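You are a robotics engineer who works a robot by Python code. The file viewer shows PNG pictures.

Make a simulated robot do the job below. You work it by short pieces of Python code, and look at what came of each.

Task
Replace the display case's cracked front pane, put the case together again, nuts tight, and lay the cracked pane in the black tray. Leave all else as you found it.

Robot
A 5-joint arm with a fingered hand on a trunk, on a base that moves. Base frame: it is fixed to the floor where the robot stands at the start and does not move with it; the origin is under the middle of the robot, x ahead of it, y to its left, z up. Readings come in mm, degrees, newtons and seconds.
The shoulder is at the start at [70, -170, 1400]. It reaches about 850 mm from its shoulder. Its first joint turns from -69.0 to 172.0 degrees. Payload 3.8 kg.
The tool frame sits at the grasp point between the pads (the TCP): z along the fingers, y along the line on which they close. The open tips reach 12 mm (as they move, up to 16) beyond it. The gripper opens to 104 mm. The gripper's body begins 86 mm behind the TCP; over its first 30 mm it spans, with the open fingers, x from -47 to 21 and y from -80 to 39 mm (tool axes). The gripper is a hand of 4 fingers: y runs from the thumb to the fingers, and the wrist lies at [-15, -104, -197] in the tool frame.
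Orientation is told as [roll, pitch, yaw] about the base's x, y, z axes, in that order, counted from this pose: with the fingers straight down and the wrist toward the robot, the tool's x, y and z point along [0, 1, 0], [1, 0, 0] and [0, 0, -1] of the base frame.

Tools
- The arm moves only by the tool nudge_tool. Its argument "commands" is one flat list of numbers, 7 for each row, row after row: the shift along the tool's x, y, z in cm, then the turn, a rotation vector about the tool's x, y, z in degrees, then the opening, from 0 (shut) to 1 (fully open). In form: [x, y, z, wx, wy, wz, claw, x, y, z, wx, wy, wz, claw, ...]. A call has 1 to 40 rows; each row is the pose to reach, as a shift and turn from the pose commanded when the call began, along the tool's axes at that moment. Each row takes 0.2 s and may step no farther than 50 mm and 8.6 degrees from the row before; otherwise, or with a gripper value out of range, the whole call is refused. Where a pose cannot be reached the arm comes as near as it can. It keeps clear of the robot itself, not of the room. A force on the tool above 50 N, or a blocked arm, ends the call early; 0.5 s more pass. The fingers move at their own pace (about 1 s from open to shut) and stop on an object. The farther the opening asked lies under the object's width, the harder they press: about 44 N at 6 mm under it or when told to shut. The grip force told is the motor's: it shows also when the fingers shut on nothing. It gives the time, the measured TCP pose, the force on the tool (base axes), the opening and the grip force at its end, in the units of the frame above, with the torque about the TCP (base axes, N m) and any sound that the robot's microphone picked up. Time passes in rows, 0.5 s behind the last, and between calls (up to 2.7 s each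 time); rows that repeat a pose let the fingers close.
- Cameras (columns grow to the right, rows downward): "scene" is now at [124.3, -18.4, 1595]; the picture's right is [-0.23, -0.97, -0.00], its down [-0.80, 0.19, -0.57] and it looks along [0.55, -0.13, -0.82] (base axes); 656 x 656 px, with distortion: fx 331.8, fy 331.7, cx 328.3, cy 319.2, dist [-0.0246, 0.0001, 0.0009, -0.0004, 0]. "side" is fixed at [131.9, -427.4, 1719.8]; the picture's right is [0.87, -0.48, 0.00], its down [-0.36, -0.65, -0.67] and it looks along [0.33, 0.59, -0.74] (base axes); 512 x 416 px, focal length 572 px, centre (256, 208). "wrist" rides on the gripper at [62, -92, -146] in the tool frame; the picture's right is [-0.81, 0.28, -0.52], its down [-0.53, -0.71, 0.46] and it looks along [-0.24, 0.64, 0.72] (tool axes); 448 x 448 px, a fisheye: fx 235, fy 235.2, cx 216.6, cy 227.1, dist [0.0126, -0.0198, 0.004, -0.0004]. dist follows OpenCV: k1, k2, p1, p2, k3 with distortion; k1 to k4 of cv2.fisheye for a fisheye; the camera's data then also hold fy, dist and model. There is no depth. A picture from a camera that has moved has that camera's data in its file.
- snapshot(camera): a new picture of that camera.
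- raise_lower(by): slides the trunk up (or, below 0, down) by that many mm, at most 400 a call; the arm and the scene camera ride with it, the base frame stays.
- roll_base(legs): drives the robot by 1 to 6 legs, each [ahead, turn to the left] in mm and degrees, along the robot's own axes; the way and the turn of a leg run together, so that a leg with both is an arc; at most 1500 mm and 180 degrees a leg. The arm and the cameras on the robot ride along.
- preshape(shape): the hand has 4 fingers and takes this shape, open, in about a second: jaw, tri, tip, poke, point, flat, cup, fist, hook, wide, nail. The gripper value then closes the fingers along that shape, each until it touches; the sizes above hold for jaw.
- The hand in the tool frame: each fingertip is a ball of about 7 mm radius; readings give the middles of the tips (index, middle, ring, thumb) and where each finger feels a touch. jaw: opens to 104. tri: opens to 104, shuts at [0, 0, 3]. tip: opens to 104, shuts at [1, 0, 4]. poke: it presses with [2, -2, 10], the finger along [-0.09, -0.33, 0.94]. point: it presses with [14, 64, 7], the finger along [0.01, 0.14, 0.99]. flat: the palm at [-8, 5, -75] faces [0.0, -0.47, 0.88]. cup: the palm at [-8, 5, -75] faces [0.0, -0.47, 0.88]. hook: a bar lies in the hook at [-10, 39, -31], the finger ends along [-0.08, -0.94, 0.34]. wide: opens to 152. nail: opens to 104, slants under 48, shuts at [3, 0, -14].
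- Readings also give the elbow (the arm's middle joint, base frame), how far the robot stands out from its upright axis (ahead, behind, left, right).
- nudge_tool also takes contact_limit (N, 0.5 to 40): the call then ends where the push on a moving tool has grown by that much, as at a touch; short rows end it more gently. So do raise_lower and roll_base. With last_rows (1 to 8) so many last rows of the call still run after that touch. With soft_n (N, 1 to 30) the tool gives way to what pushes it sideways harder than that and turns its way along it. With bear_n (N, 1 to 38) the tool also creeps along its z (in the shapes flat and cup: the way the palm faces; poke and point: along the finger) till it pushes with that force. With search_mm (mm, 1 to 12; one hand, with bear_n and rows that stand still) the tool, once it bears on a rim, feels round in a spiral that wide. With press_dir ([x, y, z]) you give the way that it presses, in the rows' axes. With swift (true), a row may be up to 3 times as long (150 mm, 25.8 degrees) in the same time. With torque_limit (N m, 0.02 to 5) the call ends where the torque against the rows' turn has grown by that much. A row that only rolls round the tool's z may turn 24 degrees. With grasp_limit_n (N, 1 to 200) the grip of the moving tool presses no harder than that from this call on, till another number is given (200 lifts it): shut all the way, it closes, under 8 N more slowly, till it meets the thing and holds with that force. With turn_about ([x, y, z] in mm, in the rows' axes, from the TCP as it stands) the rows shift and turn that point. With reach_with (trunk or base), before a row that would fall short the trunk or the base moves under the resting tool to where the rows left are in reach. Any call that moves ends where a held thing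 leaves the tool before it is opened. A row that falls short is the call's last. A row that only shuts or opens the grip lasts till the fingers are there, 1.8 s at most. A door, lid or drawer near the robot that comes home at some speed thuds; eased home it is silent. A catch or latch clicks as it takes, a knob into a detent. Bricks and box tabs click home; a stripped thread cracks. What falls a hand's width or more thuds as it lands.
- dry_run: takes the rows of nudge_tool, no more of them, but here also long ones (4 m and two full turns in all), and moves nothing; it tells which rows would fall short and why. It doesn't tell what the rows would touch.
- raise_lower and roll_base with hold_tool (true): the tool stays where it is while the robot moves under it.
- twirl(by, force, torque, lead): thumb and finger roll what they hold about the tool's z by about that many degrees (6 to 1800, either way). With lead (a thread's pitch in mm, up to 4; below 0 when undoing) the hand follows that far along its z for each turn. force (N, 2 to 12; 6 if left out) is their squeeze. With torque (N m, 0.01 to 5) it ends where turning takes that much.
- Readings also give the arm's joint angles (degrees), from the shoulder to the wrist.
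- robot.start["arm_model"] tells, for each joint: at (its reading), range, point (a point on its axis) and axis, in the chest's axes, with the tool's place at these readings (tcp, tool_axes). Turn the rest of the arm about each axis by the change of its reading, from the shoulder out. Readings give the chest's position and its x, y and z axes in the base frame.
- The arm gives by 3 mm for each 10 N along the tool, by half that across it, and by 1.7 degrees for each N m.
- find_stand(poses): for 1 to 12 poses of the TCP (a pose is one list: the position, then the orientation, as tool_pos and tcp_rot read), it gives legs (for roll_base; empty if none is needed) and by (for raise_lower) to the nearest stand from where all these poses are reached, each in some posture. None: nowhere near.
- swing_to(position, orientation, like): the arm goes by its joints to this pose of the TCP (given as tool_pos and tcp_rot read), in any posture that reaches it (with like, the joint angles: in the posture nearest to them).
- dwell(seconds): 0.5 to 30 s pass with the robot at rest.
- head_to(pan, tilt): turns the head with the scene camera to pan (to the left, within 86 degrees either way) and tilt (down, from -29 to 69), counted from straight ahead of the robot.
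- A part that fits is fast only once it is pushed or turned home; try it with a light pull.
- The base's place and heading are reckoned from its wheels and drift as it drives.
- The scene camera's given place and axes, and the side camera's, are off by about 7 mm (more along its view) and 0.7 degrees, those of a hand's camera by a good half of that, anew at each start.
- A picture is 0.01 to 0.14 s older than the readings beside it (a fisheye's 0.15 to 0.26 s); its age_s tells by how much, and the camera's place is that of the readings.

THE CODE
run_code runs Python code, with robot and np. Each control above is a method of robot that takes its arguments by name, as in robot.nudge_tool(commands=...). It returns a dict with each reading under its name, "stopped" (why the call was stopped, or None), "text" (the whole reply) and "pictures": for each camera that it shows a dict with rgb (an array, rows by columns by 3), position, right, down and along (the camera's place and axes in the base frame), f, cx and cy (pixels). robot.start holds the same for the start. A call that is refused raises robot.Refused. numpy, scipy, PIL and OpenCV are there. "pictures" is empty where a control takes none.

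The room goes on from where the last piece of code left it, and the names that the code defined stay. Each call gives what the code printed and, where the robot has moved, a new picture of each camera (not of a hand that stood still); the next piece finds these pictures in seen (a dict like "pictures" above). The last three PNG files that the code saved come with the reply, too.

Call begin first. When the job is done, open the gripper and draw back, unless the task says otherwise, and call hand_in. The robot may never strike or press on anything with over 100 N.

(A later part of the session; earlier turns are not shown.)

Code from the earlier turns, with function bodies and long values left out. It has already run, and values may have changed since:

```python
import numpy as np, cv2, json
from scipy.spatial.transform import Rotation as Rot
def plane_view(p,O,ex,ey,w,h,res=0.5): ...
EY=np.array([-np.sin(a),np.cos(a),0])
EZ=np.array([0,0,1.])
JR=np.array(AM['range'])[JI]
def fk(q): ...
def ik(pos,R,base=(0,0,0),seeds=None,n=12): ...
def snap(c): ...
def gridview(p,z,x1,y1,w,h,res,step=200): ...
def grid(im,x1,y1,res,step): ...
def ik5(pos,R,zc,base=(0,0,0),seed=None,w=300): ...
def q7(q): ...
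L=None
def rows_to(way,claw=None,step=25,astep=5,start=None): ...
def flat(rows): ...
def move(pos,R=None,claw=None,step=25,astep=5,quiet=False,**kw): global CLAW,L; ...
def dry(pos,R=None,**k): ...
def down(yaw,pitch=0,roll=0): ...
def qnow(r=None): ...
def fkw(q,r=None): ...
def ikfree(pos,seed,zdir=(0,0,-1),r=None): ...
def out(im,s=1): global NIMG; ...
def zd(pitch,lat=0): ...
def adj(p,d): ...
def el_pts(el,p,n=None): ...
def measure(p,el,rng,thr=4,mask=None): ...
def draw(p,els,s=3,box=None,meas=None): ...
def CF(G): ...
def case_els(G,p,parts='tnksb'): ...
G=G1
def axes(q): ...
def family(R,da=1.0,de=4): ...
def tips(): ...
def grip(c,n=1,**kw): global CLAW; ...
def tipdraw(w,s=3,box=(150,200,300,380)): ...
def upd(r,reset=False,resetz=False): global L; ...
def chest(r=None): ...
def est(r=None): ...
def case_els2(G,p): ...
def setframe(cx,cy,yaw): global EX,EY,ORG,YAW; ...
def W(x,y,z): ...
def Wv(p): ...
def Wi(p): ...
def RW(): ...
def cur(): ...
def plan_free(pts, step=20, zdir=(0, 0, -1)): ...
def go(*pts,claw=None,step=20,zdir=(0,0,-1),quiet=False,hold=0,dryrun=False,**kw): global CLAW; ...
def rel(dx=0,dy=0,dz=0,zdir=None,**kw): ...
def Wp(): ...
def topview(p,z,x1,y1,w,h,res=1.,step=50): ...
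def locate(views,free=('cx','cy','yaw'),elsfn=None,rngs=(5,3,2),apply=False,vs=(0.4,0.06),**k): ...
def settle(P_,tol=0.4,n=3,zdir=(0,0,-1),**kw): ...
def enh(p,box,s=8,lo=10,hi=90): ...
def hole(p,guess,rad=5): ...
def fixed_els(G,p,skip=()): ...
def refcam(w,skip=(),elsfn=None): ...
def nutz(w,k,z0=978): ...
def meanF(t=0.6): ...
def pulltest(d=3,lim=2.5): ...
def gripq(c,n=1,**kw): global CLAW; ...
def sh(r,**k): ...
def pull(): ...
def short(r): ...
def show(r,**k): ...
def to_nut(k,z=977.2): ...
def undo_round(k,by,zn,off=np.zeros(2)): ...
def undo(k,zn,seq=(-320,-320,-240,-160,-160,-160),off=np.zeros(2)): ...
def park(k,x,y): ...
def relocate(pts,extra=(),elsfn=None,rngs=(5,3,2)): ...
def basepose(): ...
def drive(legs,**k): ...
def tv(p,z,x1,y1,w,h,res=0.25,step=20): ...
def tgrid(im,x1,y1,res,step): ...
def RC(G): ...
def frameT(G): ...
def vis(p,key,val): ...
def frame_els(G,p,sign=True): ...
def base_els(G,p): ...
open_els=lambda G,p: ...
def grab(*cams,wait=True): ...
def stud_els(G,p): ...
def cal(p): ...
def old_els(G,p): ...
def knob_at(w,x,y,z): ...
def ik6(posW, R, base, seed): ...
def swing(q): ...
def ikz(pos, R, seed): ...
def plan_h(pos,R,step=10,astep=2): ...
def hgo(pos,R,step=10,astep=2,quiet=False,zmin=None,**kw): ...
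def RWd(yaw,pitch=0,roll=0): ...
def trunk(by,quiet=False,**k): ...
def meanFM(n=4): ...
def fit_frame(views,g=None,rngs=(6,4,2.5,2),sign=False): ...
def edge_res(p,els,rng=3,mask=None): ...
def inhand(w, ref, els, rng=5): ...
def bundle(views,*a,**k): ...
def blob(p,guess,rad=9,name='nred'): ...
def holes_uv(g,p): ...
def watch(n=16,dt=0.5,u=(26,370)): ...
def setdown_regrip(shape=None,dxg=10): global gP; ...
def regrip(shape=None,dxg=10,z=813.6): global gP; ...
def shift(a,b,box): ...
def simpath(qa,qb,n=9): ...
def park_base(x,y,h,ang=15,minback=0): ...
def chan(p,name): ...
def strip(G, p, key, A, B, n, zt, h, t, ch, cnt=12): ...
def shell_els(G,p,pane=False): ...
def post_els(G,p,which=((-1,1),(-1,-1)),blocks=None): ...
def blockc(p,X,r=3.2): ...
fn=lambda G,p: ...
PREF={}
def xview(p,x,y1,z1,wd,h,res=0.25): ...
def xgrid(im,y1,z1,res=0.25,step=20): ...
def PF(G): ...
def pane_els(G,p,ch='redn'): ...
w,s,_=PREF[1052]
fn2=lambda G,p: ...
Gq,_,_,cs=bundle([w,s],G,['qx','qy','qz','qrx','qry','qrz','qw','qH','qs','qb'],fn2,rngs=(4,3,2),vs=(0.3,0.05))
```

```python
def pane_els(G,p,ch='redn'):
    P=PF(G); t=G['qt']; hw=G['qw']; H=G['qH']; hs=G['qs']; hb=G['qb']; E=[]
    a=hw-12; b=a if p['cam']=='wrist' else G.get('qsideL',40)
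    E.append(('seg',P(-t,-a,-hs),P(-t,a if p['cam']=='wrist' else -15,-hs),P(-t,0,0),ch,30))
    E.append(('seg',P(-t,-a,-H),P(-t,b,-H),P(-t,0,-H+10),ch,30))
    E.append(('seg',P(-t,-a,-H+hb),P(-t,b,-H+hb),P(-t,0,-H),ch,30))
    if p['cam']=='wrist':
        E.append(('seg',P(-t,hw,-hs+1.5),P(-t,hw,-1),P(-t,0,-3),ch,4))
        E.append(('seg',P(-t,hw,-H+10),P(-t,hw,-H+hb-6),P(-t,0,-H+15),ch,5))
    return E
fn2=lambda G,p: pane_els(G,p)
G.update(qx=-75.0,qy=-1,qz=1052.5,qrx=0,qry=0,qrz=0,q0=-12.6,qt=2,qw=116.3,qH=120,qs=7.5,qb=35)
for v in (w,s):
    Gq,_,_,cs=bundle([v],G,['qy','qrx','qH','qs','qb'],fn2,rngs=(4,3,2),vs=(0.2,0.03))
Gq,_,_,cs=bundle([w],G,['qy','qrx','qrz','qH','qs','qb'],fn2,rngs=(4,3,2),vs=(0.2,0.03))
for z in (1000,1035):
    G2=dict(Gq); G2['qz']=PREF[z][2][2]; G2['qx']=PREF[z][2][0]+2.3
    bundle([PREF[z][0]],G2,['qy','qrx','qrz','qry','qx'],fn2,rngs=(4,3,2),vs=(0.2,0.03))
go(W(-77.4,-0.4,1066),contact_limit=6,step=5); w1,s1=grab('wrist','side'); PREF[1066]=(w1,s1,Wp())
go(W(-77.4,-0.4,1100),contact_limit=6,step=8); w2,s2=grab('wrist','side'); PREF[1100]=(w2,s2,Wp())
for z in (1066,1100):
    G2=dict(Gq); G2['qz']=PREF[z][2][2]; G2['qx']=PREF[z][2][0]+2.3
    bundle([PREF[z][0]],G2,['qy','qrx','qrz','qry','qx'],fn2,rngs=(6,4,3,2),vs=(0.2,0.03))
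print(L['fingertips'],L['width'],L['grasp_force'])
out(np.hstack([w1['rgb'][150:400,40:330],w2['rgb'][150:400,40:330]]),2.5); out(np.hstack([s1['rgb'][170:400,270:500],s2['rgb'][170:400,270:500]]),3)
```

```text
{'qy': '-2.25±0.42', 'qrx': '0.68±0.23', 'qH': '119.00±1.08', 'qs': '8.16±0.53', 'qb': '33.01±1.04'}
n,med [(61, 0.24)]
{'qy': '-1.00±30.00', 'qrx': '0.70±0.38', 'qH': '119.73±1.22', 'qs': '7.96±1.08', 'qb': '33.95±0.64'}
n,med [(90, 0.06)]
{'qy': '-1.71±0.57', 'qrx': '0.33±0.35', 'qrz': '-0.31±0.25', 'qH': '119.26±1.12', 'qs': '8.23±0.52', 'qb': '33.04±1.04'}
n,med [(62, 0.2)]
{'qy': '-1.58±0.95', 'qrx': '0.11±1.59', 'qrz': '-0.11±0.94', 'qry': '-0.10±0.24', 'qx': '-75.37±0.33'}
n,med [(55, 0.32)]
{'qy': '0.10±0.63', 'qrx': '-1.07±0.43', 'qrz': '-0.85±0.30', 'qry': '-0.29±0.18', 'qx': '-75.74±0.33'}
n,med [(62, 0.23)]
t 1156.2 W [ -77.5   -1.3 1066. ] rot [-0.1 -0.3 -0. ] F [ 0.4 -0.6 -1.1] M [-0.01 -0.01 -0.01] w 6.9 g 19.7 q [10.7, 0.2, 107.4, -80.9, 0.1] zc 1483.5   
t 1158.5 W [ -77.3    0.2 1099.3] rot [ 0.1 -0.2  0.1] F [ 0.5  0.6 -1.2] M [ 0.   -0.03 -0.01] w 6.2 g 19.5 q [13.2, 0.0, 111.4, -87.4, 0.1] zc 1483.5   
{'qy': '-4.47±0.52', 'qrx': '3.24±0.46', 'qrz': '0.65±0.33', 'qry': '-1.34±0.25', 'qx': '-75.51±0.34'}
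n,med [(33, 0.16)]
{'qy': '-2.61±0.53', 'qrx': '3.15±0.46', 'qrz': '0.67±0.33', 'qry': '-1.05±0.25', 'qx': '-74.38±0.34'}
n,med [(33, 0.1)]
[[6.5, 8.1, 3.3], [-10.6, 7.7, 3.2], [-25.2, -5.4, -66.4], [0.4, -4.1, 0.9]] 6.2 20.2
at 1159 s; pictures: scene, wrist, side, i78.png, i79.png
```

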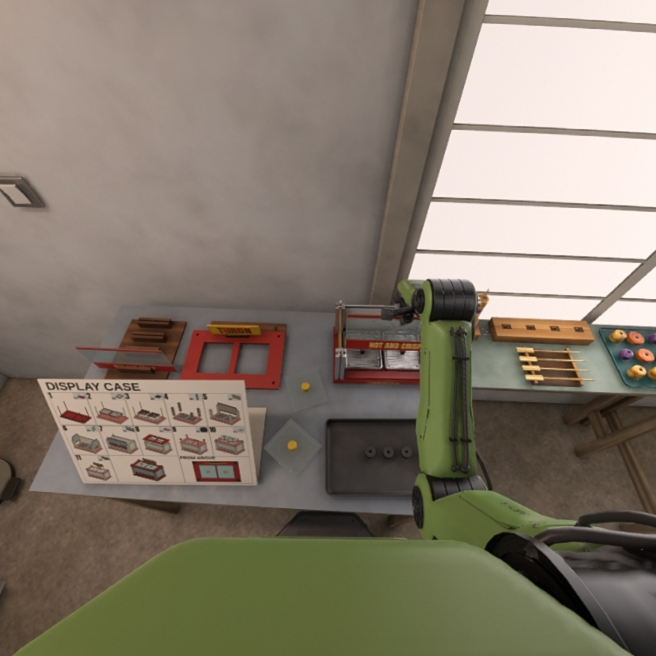

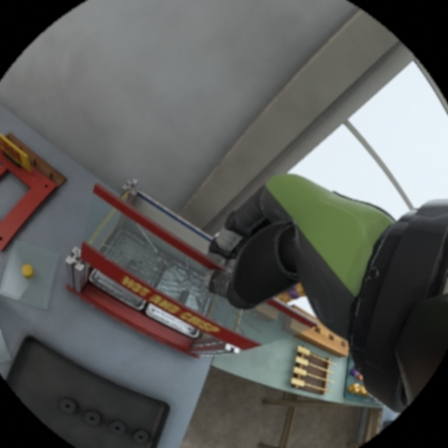

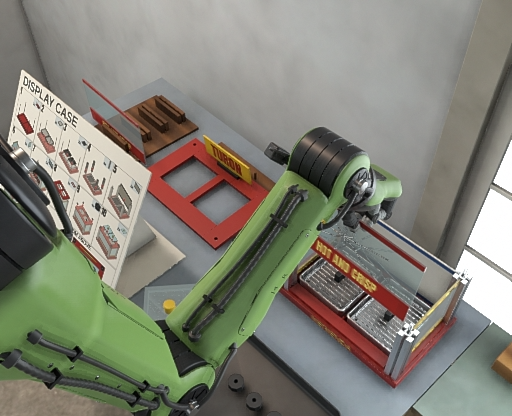

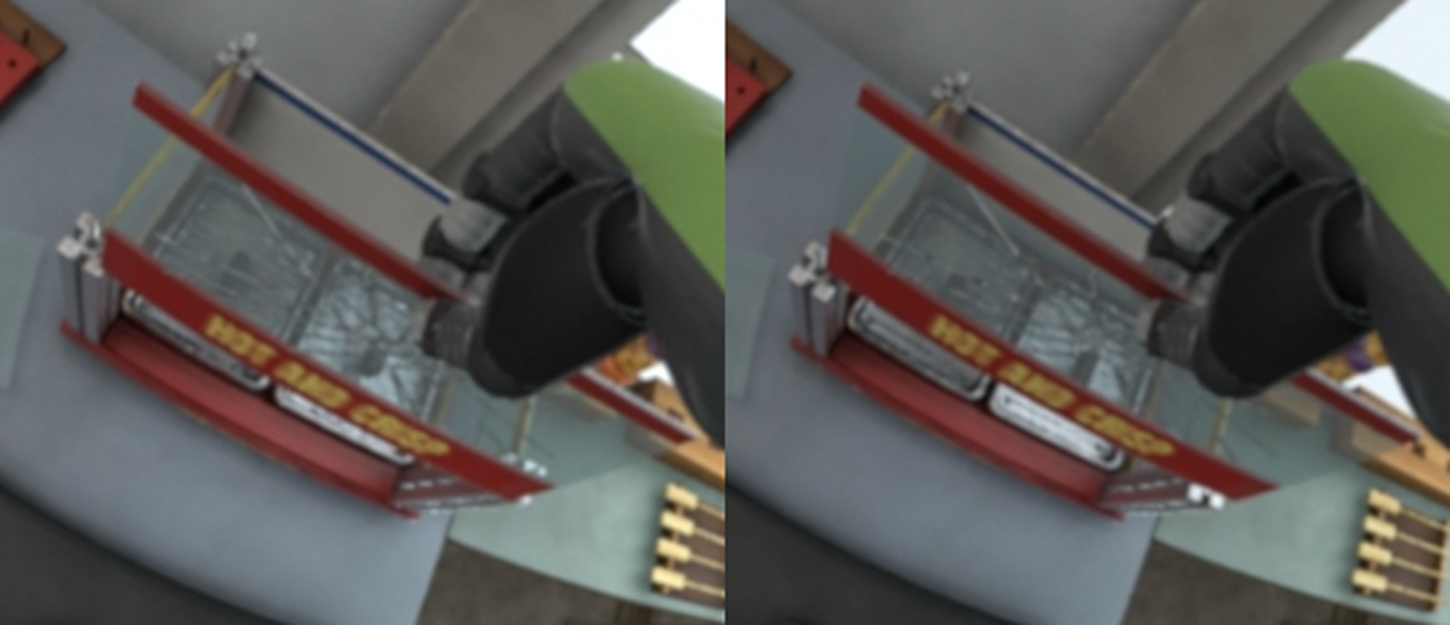

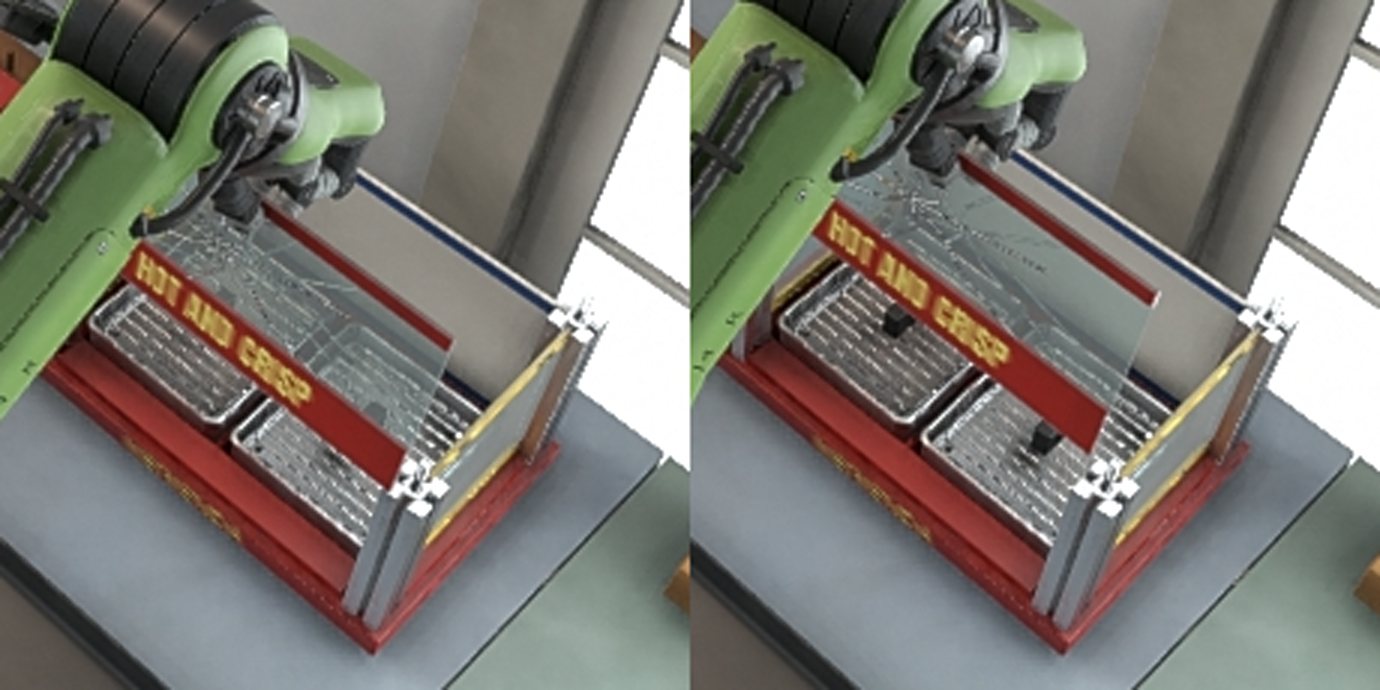

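```python
PM=np.zeros((448,448),np.uint8)
cv2.fillPoly(PM,[np.array([[200,240],[215,215],[265,170],[448,170],[448,448],[380,420],[345,335],[322,305],[300,285],[262,303],[240,314],[222,305],[203,290]])],1)
PM=PM>0
for k in PREF: PREF[k][0]['mask']=PM
Gp=dict(Gq)
def pfit(w,g=None,free=('qy','qrx','qrz','qry','qx'),verbose=False,rngs=(6,4,3,2),dx=2.2):
    # pane pose in the tool frame (tool taken as upright at the case origin)
    w['mask']=PM; c=cal(w); pt,Rt=w['tool']
    Rn=RWd(0); pn=W(0,0,1000); T=Rn@Rt.T
    v=dict(w); v['position']=pn+T@(w['position']-pt)
    for k in ('right','down','along'): v[k]=T@w[k]
    g=dict(g or Gp); g.update(cx=G['cx'],cy=G['cy'],yaw=G['yaw']); g['qz']=1000
    if g['qx']<-30: g['qx']=dx
    g2,_,_,cs=bundle([v],g,free,fn2,rngs=rngs,vs=(0.02,0.005),verbose=verbose)
    P=PF(g2); bl=Wi(P(0,g2['qw'],-g2['qH']))-[0,0,1000]; br=Wi(P(0,-g2['qw'],-g2['qH']))-[0,0,1000]
    print({k:round(float(g2[k]),2) for k in free},'BL',bl.round(1),'BR',br.round(1))
    return g2,cs[0]
for k in PREF: g2,c=pfit(PREF[k][0])
for i in range(3):
    robot.dwell(seconds=1); w=grab('wrist'); g2,c=pfit(w,g2); print(L['fingertips'],L['width'])
out(draw(c,fn2(g2,c),3,(40,160,340,380)))
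print(JR)
for bx in (-680,):
  for X,Z in [(-60,918),(-60,1100),(-60,1200),(-60,1230),(43,918),(43,1200),(-150,1200),(-200,1200),(-250,1200)]:
    q,e,ea=ik5([X-bx,-154.4,Z],down(0),1483.5); p_,R_,pts=fk(q)
    print(X,Z,q.round(1),round(e,1),round(ea,1),'elbow',(pts[2]+[bx,0,1483.5]).round(),'wrist',(pts[3]+[bx,0,1483.5]).round())
```

```text
{'qy': -0.84, 'qrx': 0.04, 'qrz': -0.11, 'qry': -0.43, 'qx': 2.54} BL [   3.6  115.5 -106.6] BR [   3.1 -117.1 -106.7]
{'qy': -0.41, 'qrx': -0.91, 'qrz': -0.68, 'qry': -0.2, 'qx': 2.46} BL [   4.2  114.2 -108.5] BR [   1.4 -118.4 -104.8]
{'qy': -0.99, 'qrx': 0.39, 'qrz': -0.24, 'qry': -0.26, 'qx': 2.05} BL [   3.   116.  -105.9] BR [   2.  -116.6 -107.4]
{'qy': -3.18, 'qrx': 2.89, 'qrz': 0.47, 'qry': -0.6, 'qx': 2.13} BL [   2.2  118.3 -100.7] BR [   4.2 -114.  -112.4]
{'qy': -3.01, 'qrx': 2.79, 'qrz': 0.37, 'qry': -0.44, 'qx': 2.16} BL [   2.1  118.3 -100.9] BR [   3.7 -114.  -112.2]
{'qy': -3.02, 'qrx': 2.77, 'qrz': 0.38, 'qry': -0.43, 'qx': 2.18} BL [   2.1  118.3 -100.9] BR [   3.8 -114.  -112.2]
[[6.5, 8.1, 3.3], [-10.6, 7.7, 3.2], [-25.2, -5.4, -66.4], [0.4, -4.1, 0.9]] 6.2
{'qy': -2.86, 'qrx': 2.66, 'qrz': 0.16, 'qry': -0.4, 'qx': 2.15} BL [   2.5  118.3 -101.1] BR [   3.2 -114.1 -111.9]
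[[6.5, 8.1, 3.3], [-10.4, 8.2, 1.9], [-25.2, -5.4, -66.4], [0.4, -4.1, 0.9]] 6.2
{'qy': -2.9, 'qrx': 2.69, 'qrz': 0.18, 'qry': -0.42, 'qx': 2.16} BL [   2.5  118.3 -101.1] BR [   3.3 -114.1 -112. ]
[[6.5, 8.1, 3.3], [-10.4, 8.2, 1.9], [-25.2, -5.4, -66.4], [0.4, -4.1, 0.9]] 6.2
[[ -66.  170.]
 [ -23.  147.]
 [   2.  144.]
 [-115.  115.]
 [-172.  172.]]
-60 918 [ 24.9   0.   56.2 -44.1   0. ] 0.0 0.0 elbow [-440. -169. 1188.] wrist [-164. -169. 1115.]
-60 1100 [ 26.9   0.   90.3 -80.2   0. ] 0.1 0.0 elbow [-430. -169. 1194.] wrist [-164. -169. 1297.]
-60 1200 [ 35.2   0.   98.4 -96.6   0. ] 0.1 0.0 elbow [-390. -169. 1223.] wrist [-164. -169. 1397.]
-60 1230 [  38.4    0.    99.7 -101.1    0. ] 0.1 0.0 elbow [-376. -169. 1236.] wrist [-164. -169. 1427.]
43 918 [ 50.5   0.   10.9 -22.6   0.1] 31.5 1.9 elbow [-329. -169. 1291.] wrist [ -94. -170. 1129.]
43 1200 [ 51.1   0.   66.1 -80.3   0. ] 0.1 0.0 elbow [-327. -169. 1294.] wrist [ -61. -169. 1397.]
-150 1200 [  24.    0.  120. -107.    0.] 0.1 0.0 elbow [-445. -169. 1185.] wrist [-254. -169. 1397.]
-200 1200 [  18.1    0.   130.7 -111.8    0. ] 0.1 0.0 elbow [-477. -169. 1170.] wrist [-304. -169. 1397.]
-250 1200 [  11.6    0.   140.8 -115.     0. ] 2.2 0.4 elbow [-513. -169. 1157.] wrist [-355. -169. 1394.]
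at 1164 s; pictures: scene, wrist, side, i80.png
```

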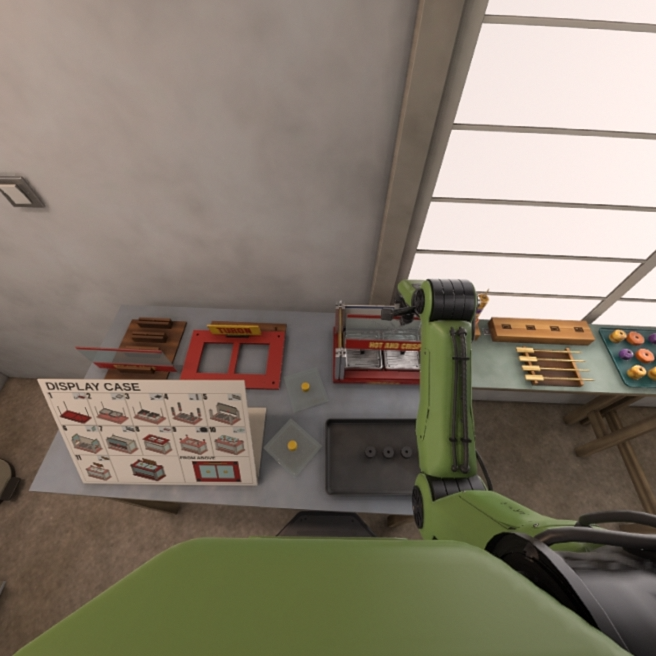

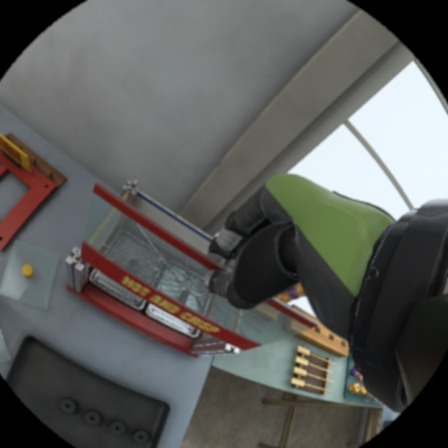

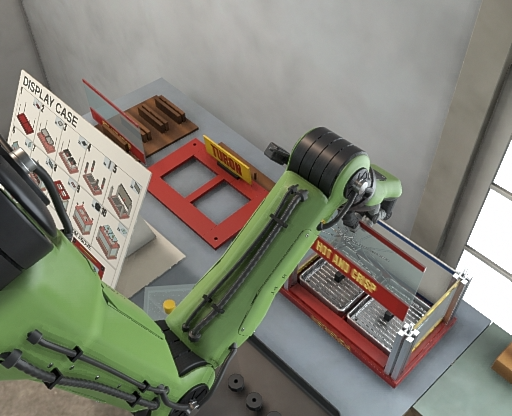

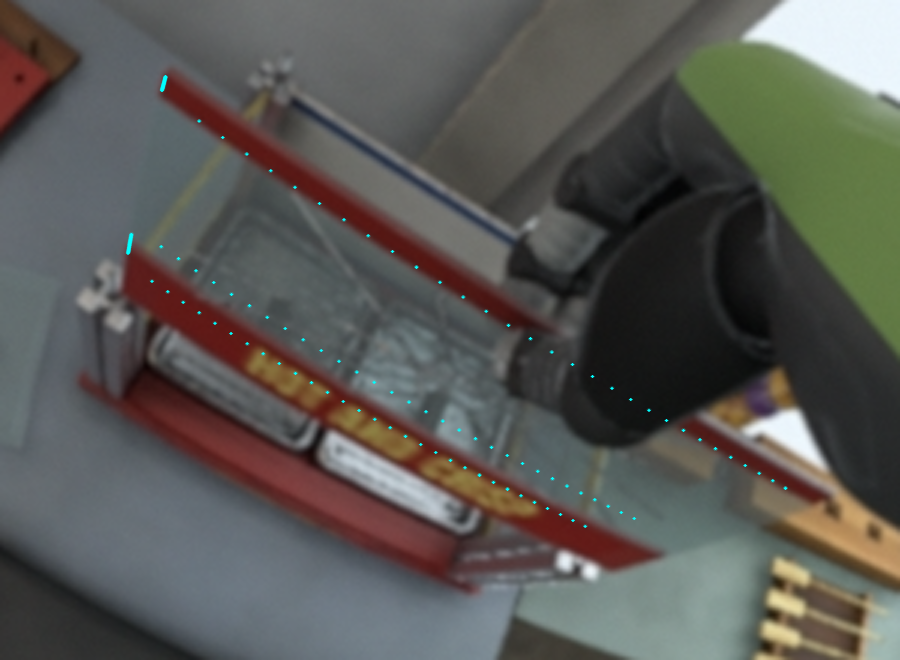

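```python
def pscore(g,c):
    n=0
    for el in fn2(g,c):
        m=measure(c,el,1.5,mask=PM); n+=len(m)
    return n
import io, contextlib
def pfit2(w,g=None,starts=(-6,-3,0,3,6,9),**k):
    best=None
    for a in starts:
        g0=dict(g or Gp); g0['qry']=a; g0['qrx']=0; g0['qrz']=0
        buf=io.StringIO()
        with contextlib.redirect_stdout(buf): g2,c=pfit(w,g0,**k)
        sc_=pscore(g2,c)
        if best is None or sc_>best[0]: best=(sc_,g2,c,buf.getvalue())
    print(best[0],best[3].strip()); return best[1],best[2]
for k in PREF: g2,c=pfit2(PREF[k][0])
g2,c=pfit2(w)
out(draw(c,fn2(g2,c),3,(40,160,340,380)))
```

```text
81 {'qy': -0.58, 'qrx': -0.43, 'qrz': -0.41, 'qry': -0.45, 'qx': 2.54} BL [   4.2  114.9 -107.5] BR [   2.5 -117.7 -105.8]
89 {'qy': -0.41, 'qrx': -0.91, 'qrz': -0.68, 'qry': -0.2, 'qx': 2.46} BL [   4.2  114.2 -108.5] BR [   1.4 -118.4 -104.8]
89 {'qy': -0.99, 'qrx': 0.39, 'qrz': -0.24, 'qry': -0.26, 'qx': 2.05} BL [   3.   116.  -105.9] BR [   2.  -116.6 -107.4]
90 {'qy': -1.09, 'qrx': -0.73, 'qrz': -1.9, 'qry': 5.95, 'qx': 1.56} BL [  -5.8  114.2 -107.5] BR [ -13.2 -118.3 -104.6]
90 {'qy': -1.05, 'qrx': -0.77, 'qrz': -1.93, 'qry': 6.11, 'qx': 1.57} BL [  -6.1  114.1 -107.6] BR [ -13.6 -118.3 -104.5]
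90 {'qy': -0.87, 'qrx': -0.86, 'qrz': -2.14, 'qry': 6.1, 'qx': 1.57} BL [  -5.7  114.2 -107.8] BR [ -14.  -118.3 -104.3]
at 1164 s; pictures: i81.png
```

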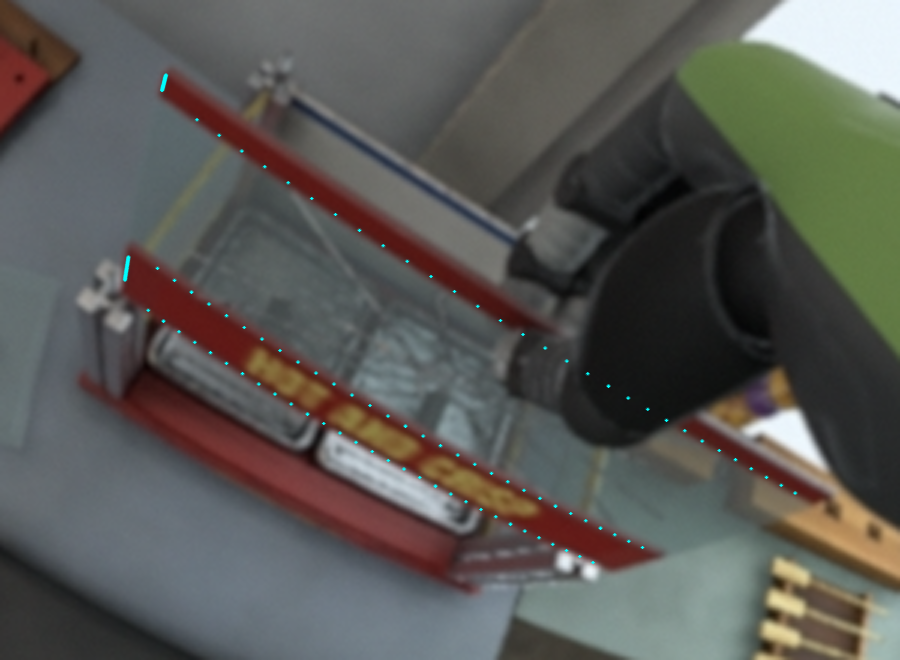

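```python
go(W(-60,-0.4,1170),W(-20,-0.4,1235),step=15,zdir=zd(3))
w=grab('wrist'); g2,c=pfit2(w); print(L['fingertips'],L['width'])
ims=[]
for pan in (80,-80):
    upd(robot.head_to(pan=pan,tilt=35)); p=grab('scene'); ims.append(p['rgb'])
upd(robot.head_to(pan=0,tilt=55))
out(np.hstack(ims),1.2)
```

```text
t 1166.1 W [ -19.9   -1.2 1235.5] rot [-0.1 -2.7 -0.2] F [-0.   0.2 -1. ] M [ 0.03 -0.01  0.01] w 5.5 g 19.9 q [33.7, 0.2, 109.8, -103.8, 0.1] zc 1483.5   
90 {'qy': -0.75, 'qrx': -1.32, 'qrz': -2.43, 'qry': 5.97, 'qx': 1.59} BL [  -4.9  113.4 -108.7] BR [ -14.2 -118.9 -103.4]
[[6.5, 8.1, 3.3], [-10.4, 8.2, 1.9], [-25.2, -5.4, -66.4], [0.4, -4.1, 0.9]] 5.5
at 1174 s; pictures: scene, wrist, side, i82.png
```

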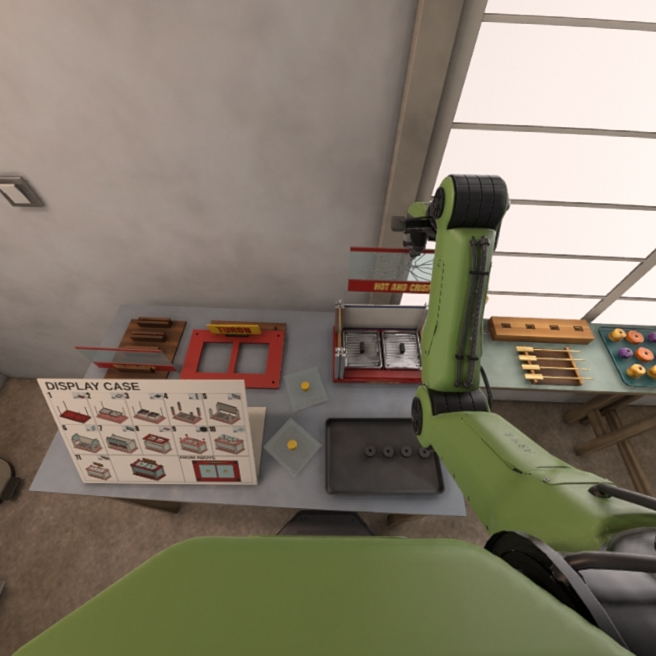

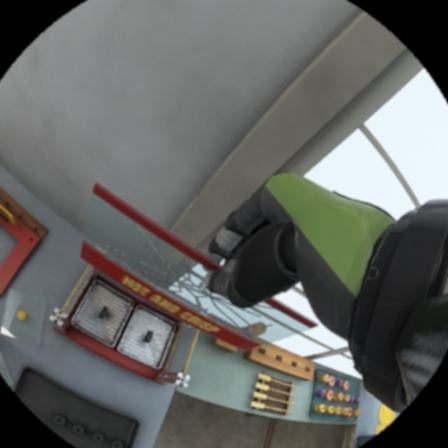

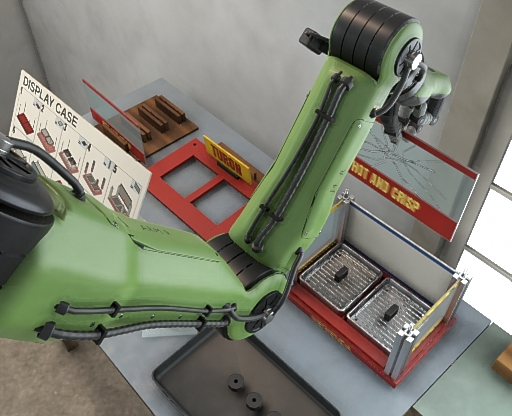

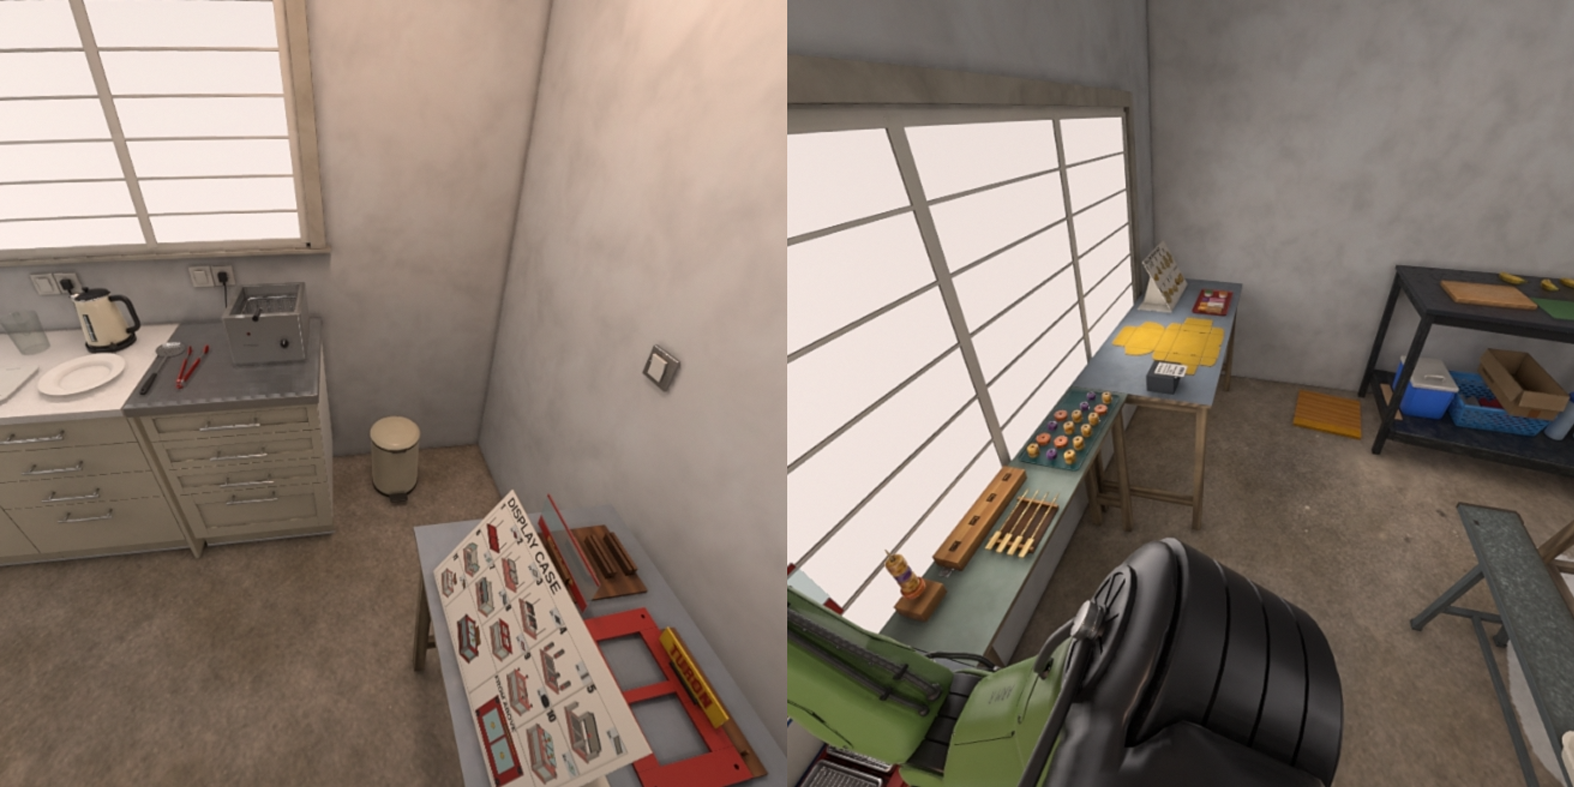

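```python
(bx,by),bh,_=basepose()
drive([[-(bx+745),0]])
drive([[0,-90-basepose()[1]]])
w=grab('wrist'); g2,c=pfit2(w); print(L['fingertips'],L['width'])
(bx,by),bh,_=basepose()
drive([[-(853-by),0]])
w=grab('wrist'); g2,c=pfit2(w); print(L['fingertips'],L['width'])
```

```text
t 1176.1 W [-155.1   -2.  1235.7] rot [-0.1 -2.7 -0.3] F [ 0.1  0.7 -1.1] M [-0.01 -0.04 -0.02] w 4.6 g 19.8 q [33.6, 0.2, 109.9, -103.8, 0.1] zc 1482.7   
   base (array([-745.1,  154.6]), np.float64(-0.03), np.float64(1483.4))
t 1180.5 W [-894.3 -436.6 1235.3] rot [ -0.1  -2.7 -89.8] F [ 0.1  0.2 -1.4] M [-0.03  0.02  0.  ] w 4.2 g 20.3 q [33.7, 0.2, 109.8, -103.8, 0.1] zc 1483.6   
   base (array([-743.1,  154.2]), np.float64(-89.6), np.float64(1483.4))
90 {'qy': -0.31, 'qrx': -0.1, 'qrz': -1.37, 'qry': 6.26, 'qx': 1.8} BL [  -7.1  116.  -106.2] BR [ -12.6 -116.5 -105.8]
[[9.6, 8.2, 3.1], [-9.0, 7.7, 3.6], [-25.2, -5.4, -66.4], [0.9, -4.0, 1.2]] 4.2
t 1185.2 W [-900.5  237.5 1235.2] rot [ -0.2  -2.7 -89.4] F [ 0.6 -0.4 -0.9] M [-0.03  0.03  0.01] w 4.8 g 20.3 q [33.7, 0.2, 109.8, -103.8, 0.1] zc 1483.3   
   base (array([-752.1,  829.3]), np.float64(-89.25), np.float64(1483.4))
90 {'qy': -0.23, 'qrx': -0.41, 'qrz': -2.57, 'qry': 6.29, 'qx': 1.93} BL [  -4.6  115.7 -106.8] BR [ -14.9 -116.7 -105.2]
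[[7.2, 8.2, 3.2], [-9.0, 7.7, 3.6], [-25.2, -5.4, -66.4], [0.9, -4.0, 1.2]] 4.8
at 1186 s; pictures: scene, wrist, side
```

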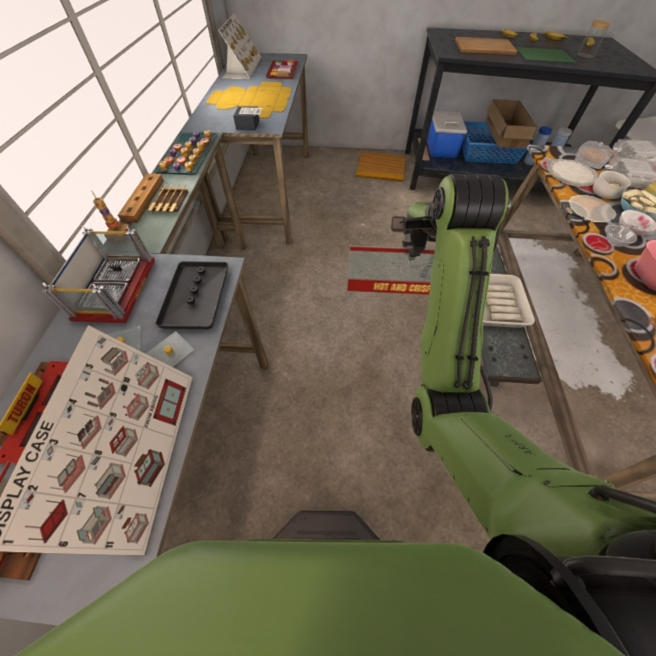

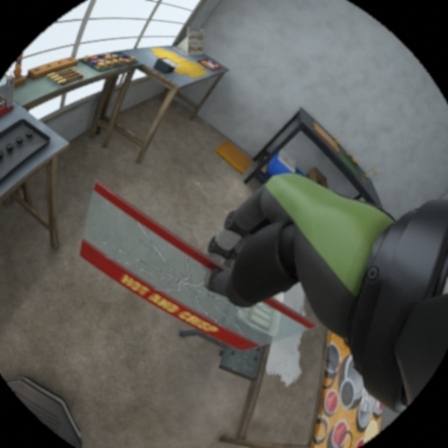

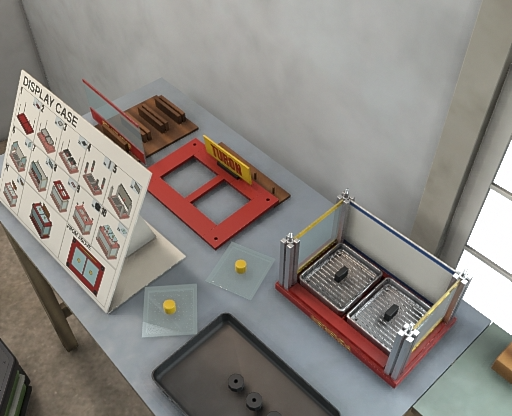

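```python
(bx,by),bh,_=basepose()
drive([[-(852-by),0]])
drive([[0,0.5-basepose()[1]]])
w,s,sc=grab('wrist','side','scene'); g2,c=pfit2(w); print(L['fingertips'],L['width'])
out(w['rgb'],2.4); out(sc['rgb'][200:560,220:600],3)
```

```text
t 1187.0 W [-901.1  262.7 1235.6] rot [ -0.2  -2.7 -89.4] F [-0.2  0.3 -0.8] M [-0.04  0.03 -0.01] w 4.8 g 20.4 q [33.7, 0.2, 109.8, -103.8, 0.1] zc 1482.8   
   base (array([-753. ,  853.4]), np.float64(-89.28), np.float64(1483.3))
t 1191.1 W [-160.6  701.4 1235.7] rot [-0.  -2.7  0.5] F [ 0.5 -0.4 -0.5] M [0.02 0.03 0.01] w 4.1 g 19.8 q [33.7, 0.1, 109.8, -103.8, 0.1] zc 1484.0   
   base (array([-752. ,  849.3]), np.float64(0.68), np.float64(1483.4))
80 {'qy': -1.13, 'qrx': 0.07, 'qrz': -5.39, 'qry': 6.25, 'qx': 1.93} BL [   1.3  115.9 -105.9] BR [ -20.6 -115.7 -106.2]
[[8.4, 9.5, 3.0], [-11.1, 6.7, 3.3], [-25.2, -5.4, -66.4], [0.7, -2.3, 1.3]] 4.1
at 1192 s; pictures: scene, wrist, side, i83.png, i84.png
```

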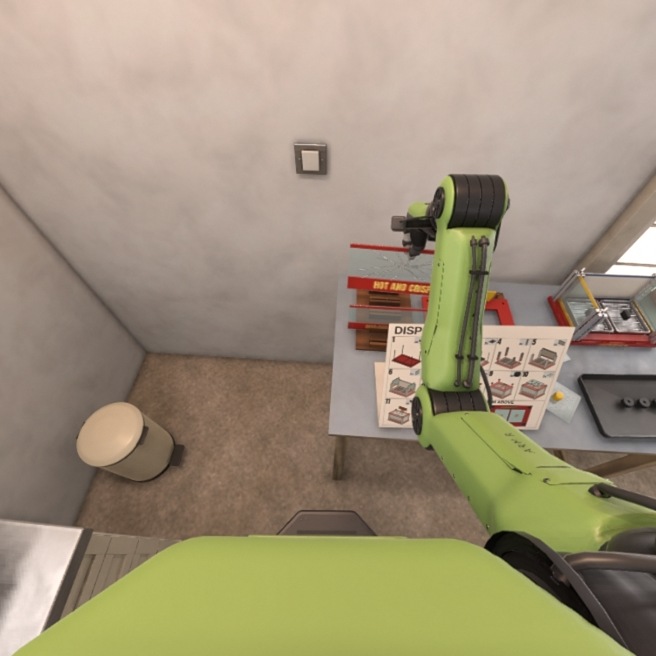

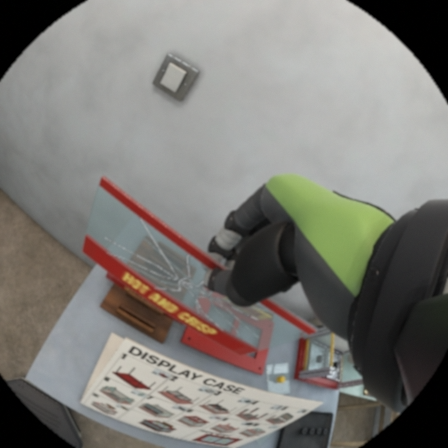

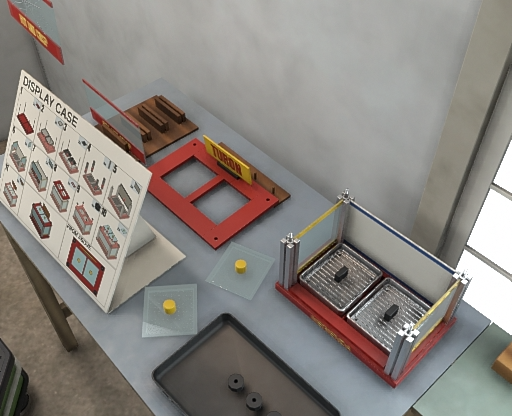

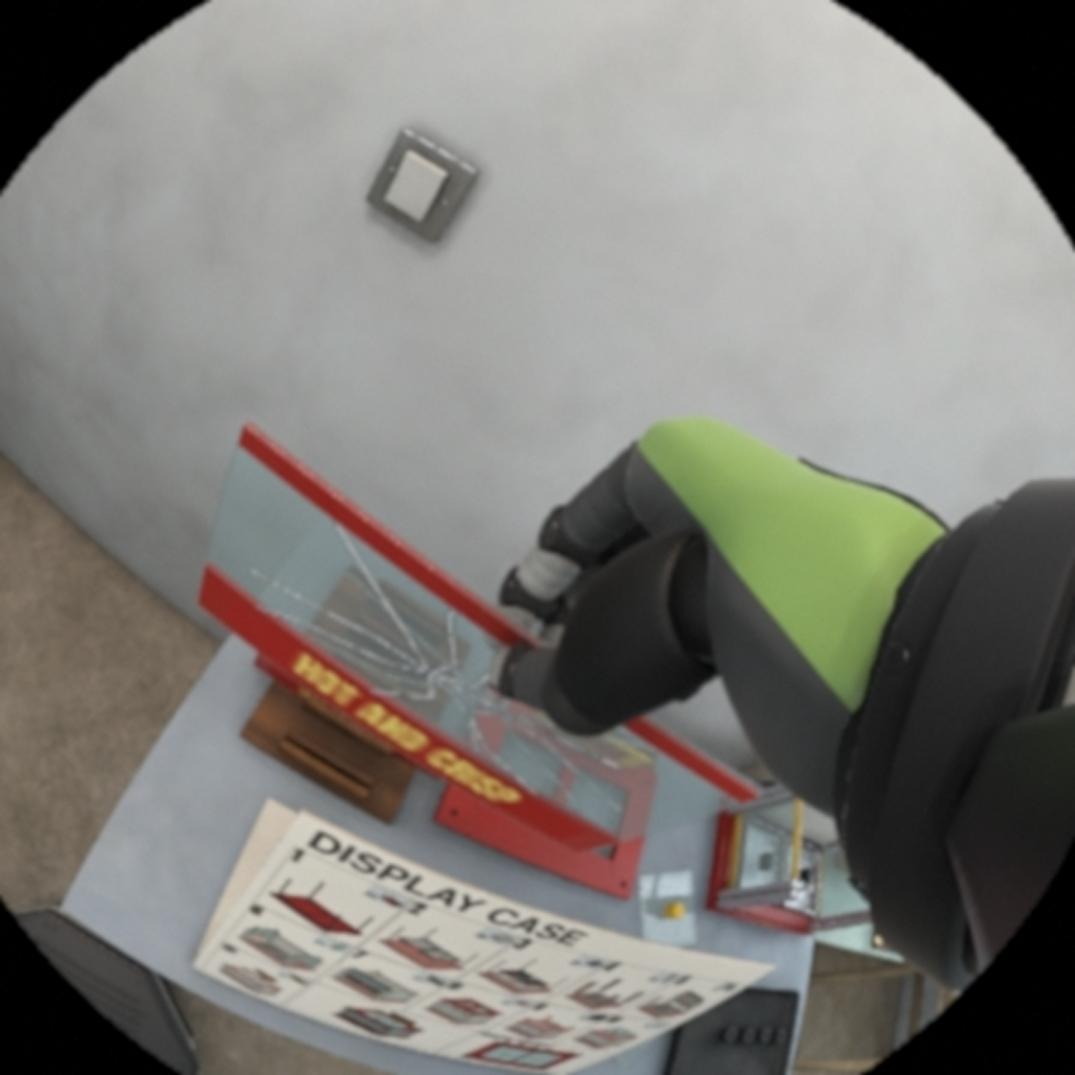

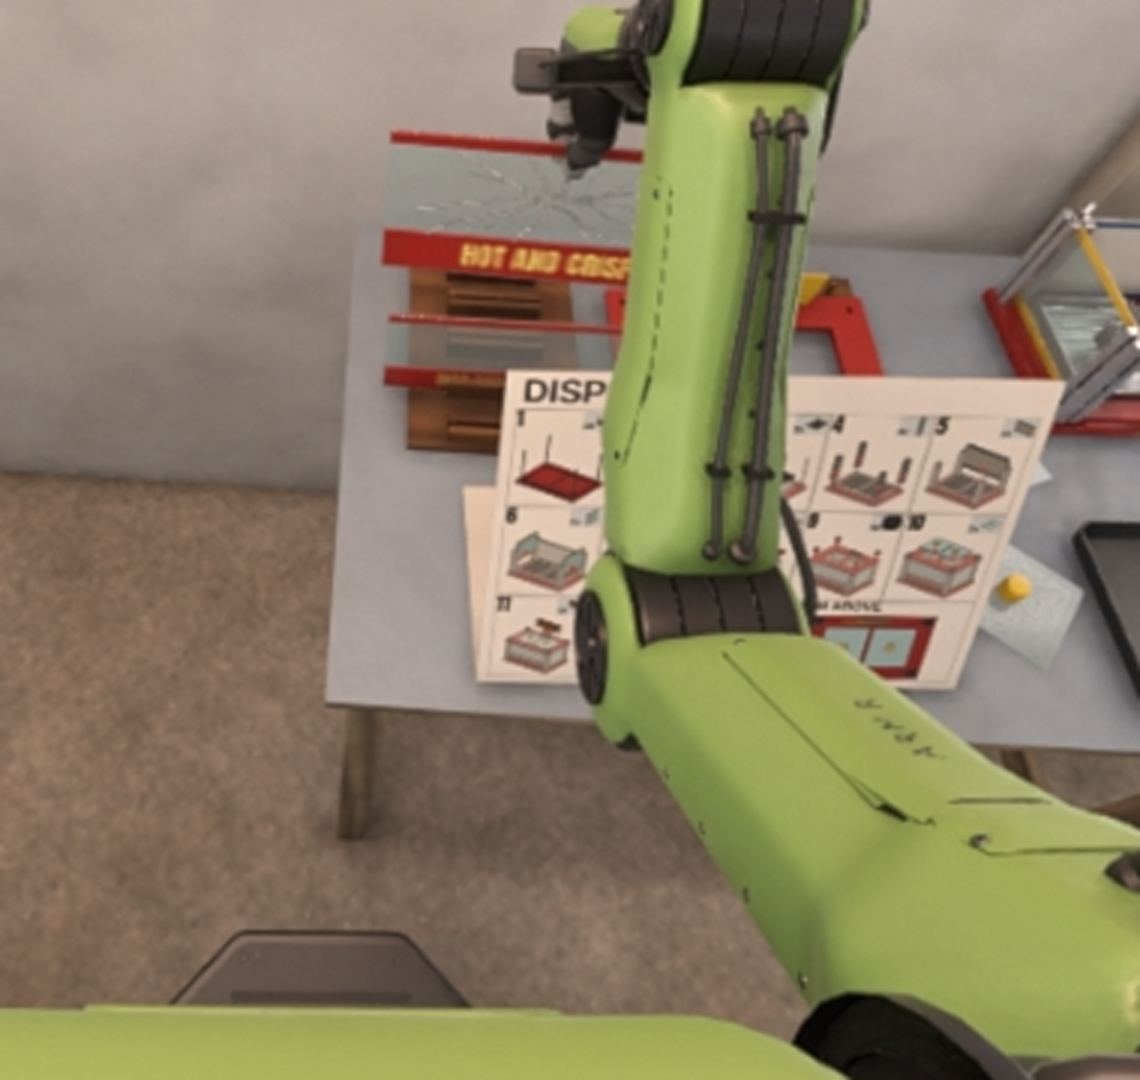

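```python
drive([[70,0]])
RK=[]
for P_ in [(-10,702,1180),(70,702,1130),(70,702,1090)]:
    go(W(*P_),step=15,zdir=zd(3)); w=grab('wrist'); RK.append(w); g2,c=pfit2(w); print(L['fingertips'],L['width'])
out(w['rgb'][150:448,0:330],3.3)
s=grab('side'); out(s['rgb'][0:200,0:250],4)
```

```text
t 1193.2 W [ -92.2  702.3 1235.4] rot [-0.  -2.7  0.5] F [-0.1  0.1 -0.5] M [-0.   -0.01  0.05] w 3.1 g 20.4 q [33.7, 0.1, 109.7, -103.8, 0.1] zc 1483.1   
   base (array([-682.9,  851.7]), np.float64(0.62), np.float64(1483.5))
t 1195.1 W [  -9.7  702.9 1179.1] rot [-0.  -2.9  0.4] F [-0.1  0.4 -1.2] M [0.03 0.04 0.  ] w 3.9 g 19.8 q [38.7, 0.1, 85.3, -84.1, 0.1] zc 1483.0   
86 {'qy': -0.61, 'qrx': 0.72, 'qrz': -4.24, 'qry': 6.44, 'qx': 1.98} BL [  -1.1  117.6 -104.5] BR [ -18.6 -114.3 -107.4]
[[8.8, 8.7, 2.9], [-11.1, 6.7, 3.3], [-25.2, -5.4, -66.4], [0.7, -2.3, 1.3]] 3.9
t 1197.4 W [  70.2  701.5 1130.2] rot [-0.1 -3.   0.3] F [-0.6  0.2 -0.3] M [-0.    0.02  0.03] w 3.1 g 19.7 q [51.1, 0.3, 50.7, -61.9, 0.1] zc 1483.0   
90 {'qy': -0.48, 'qrx': 0.06, 'qrz': -3.23, 'qry': 6.61, 'qx': 1.71} BL [  -4.   116.4 -105.8] BR [ -17.1 -115.8 -106.1]
[[9.0, 8.0, 2.9], [-11.1, 6.7, 3.3], [-25.2, -5.4, -66.4], [1.2, -4.1, 0.3]] 3.1
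t 1198.9 W [  69.8  701.2 1089.8] rot [-0.1 -3.   0.3] F [-0.2 -0.4 -1.9] M [ 0.01 -0.05  0.02] w 3.2 g 20.2 q [50.6, 0.3, 43.6, -54.2, 0.1] zc 1483.0   
90 {'qy': -1.38, 'qrx': 0.43, 'qrz': -3.8, 'qry': 6.53, 'qx': 1.35} BL [  -2.9  116.2 -105.1] BR [ -18.5 -115.8 -106.8]
[[7.6, 7.6, 2.9], [-8.2, 7.1, 3.5], [-25.2, -5.4, -66.4], [0.4, -3.7, 0.0]] 3.1
at 1200 s; pictures: scene, wrist, side, i85.png, i86.png
```

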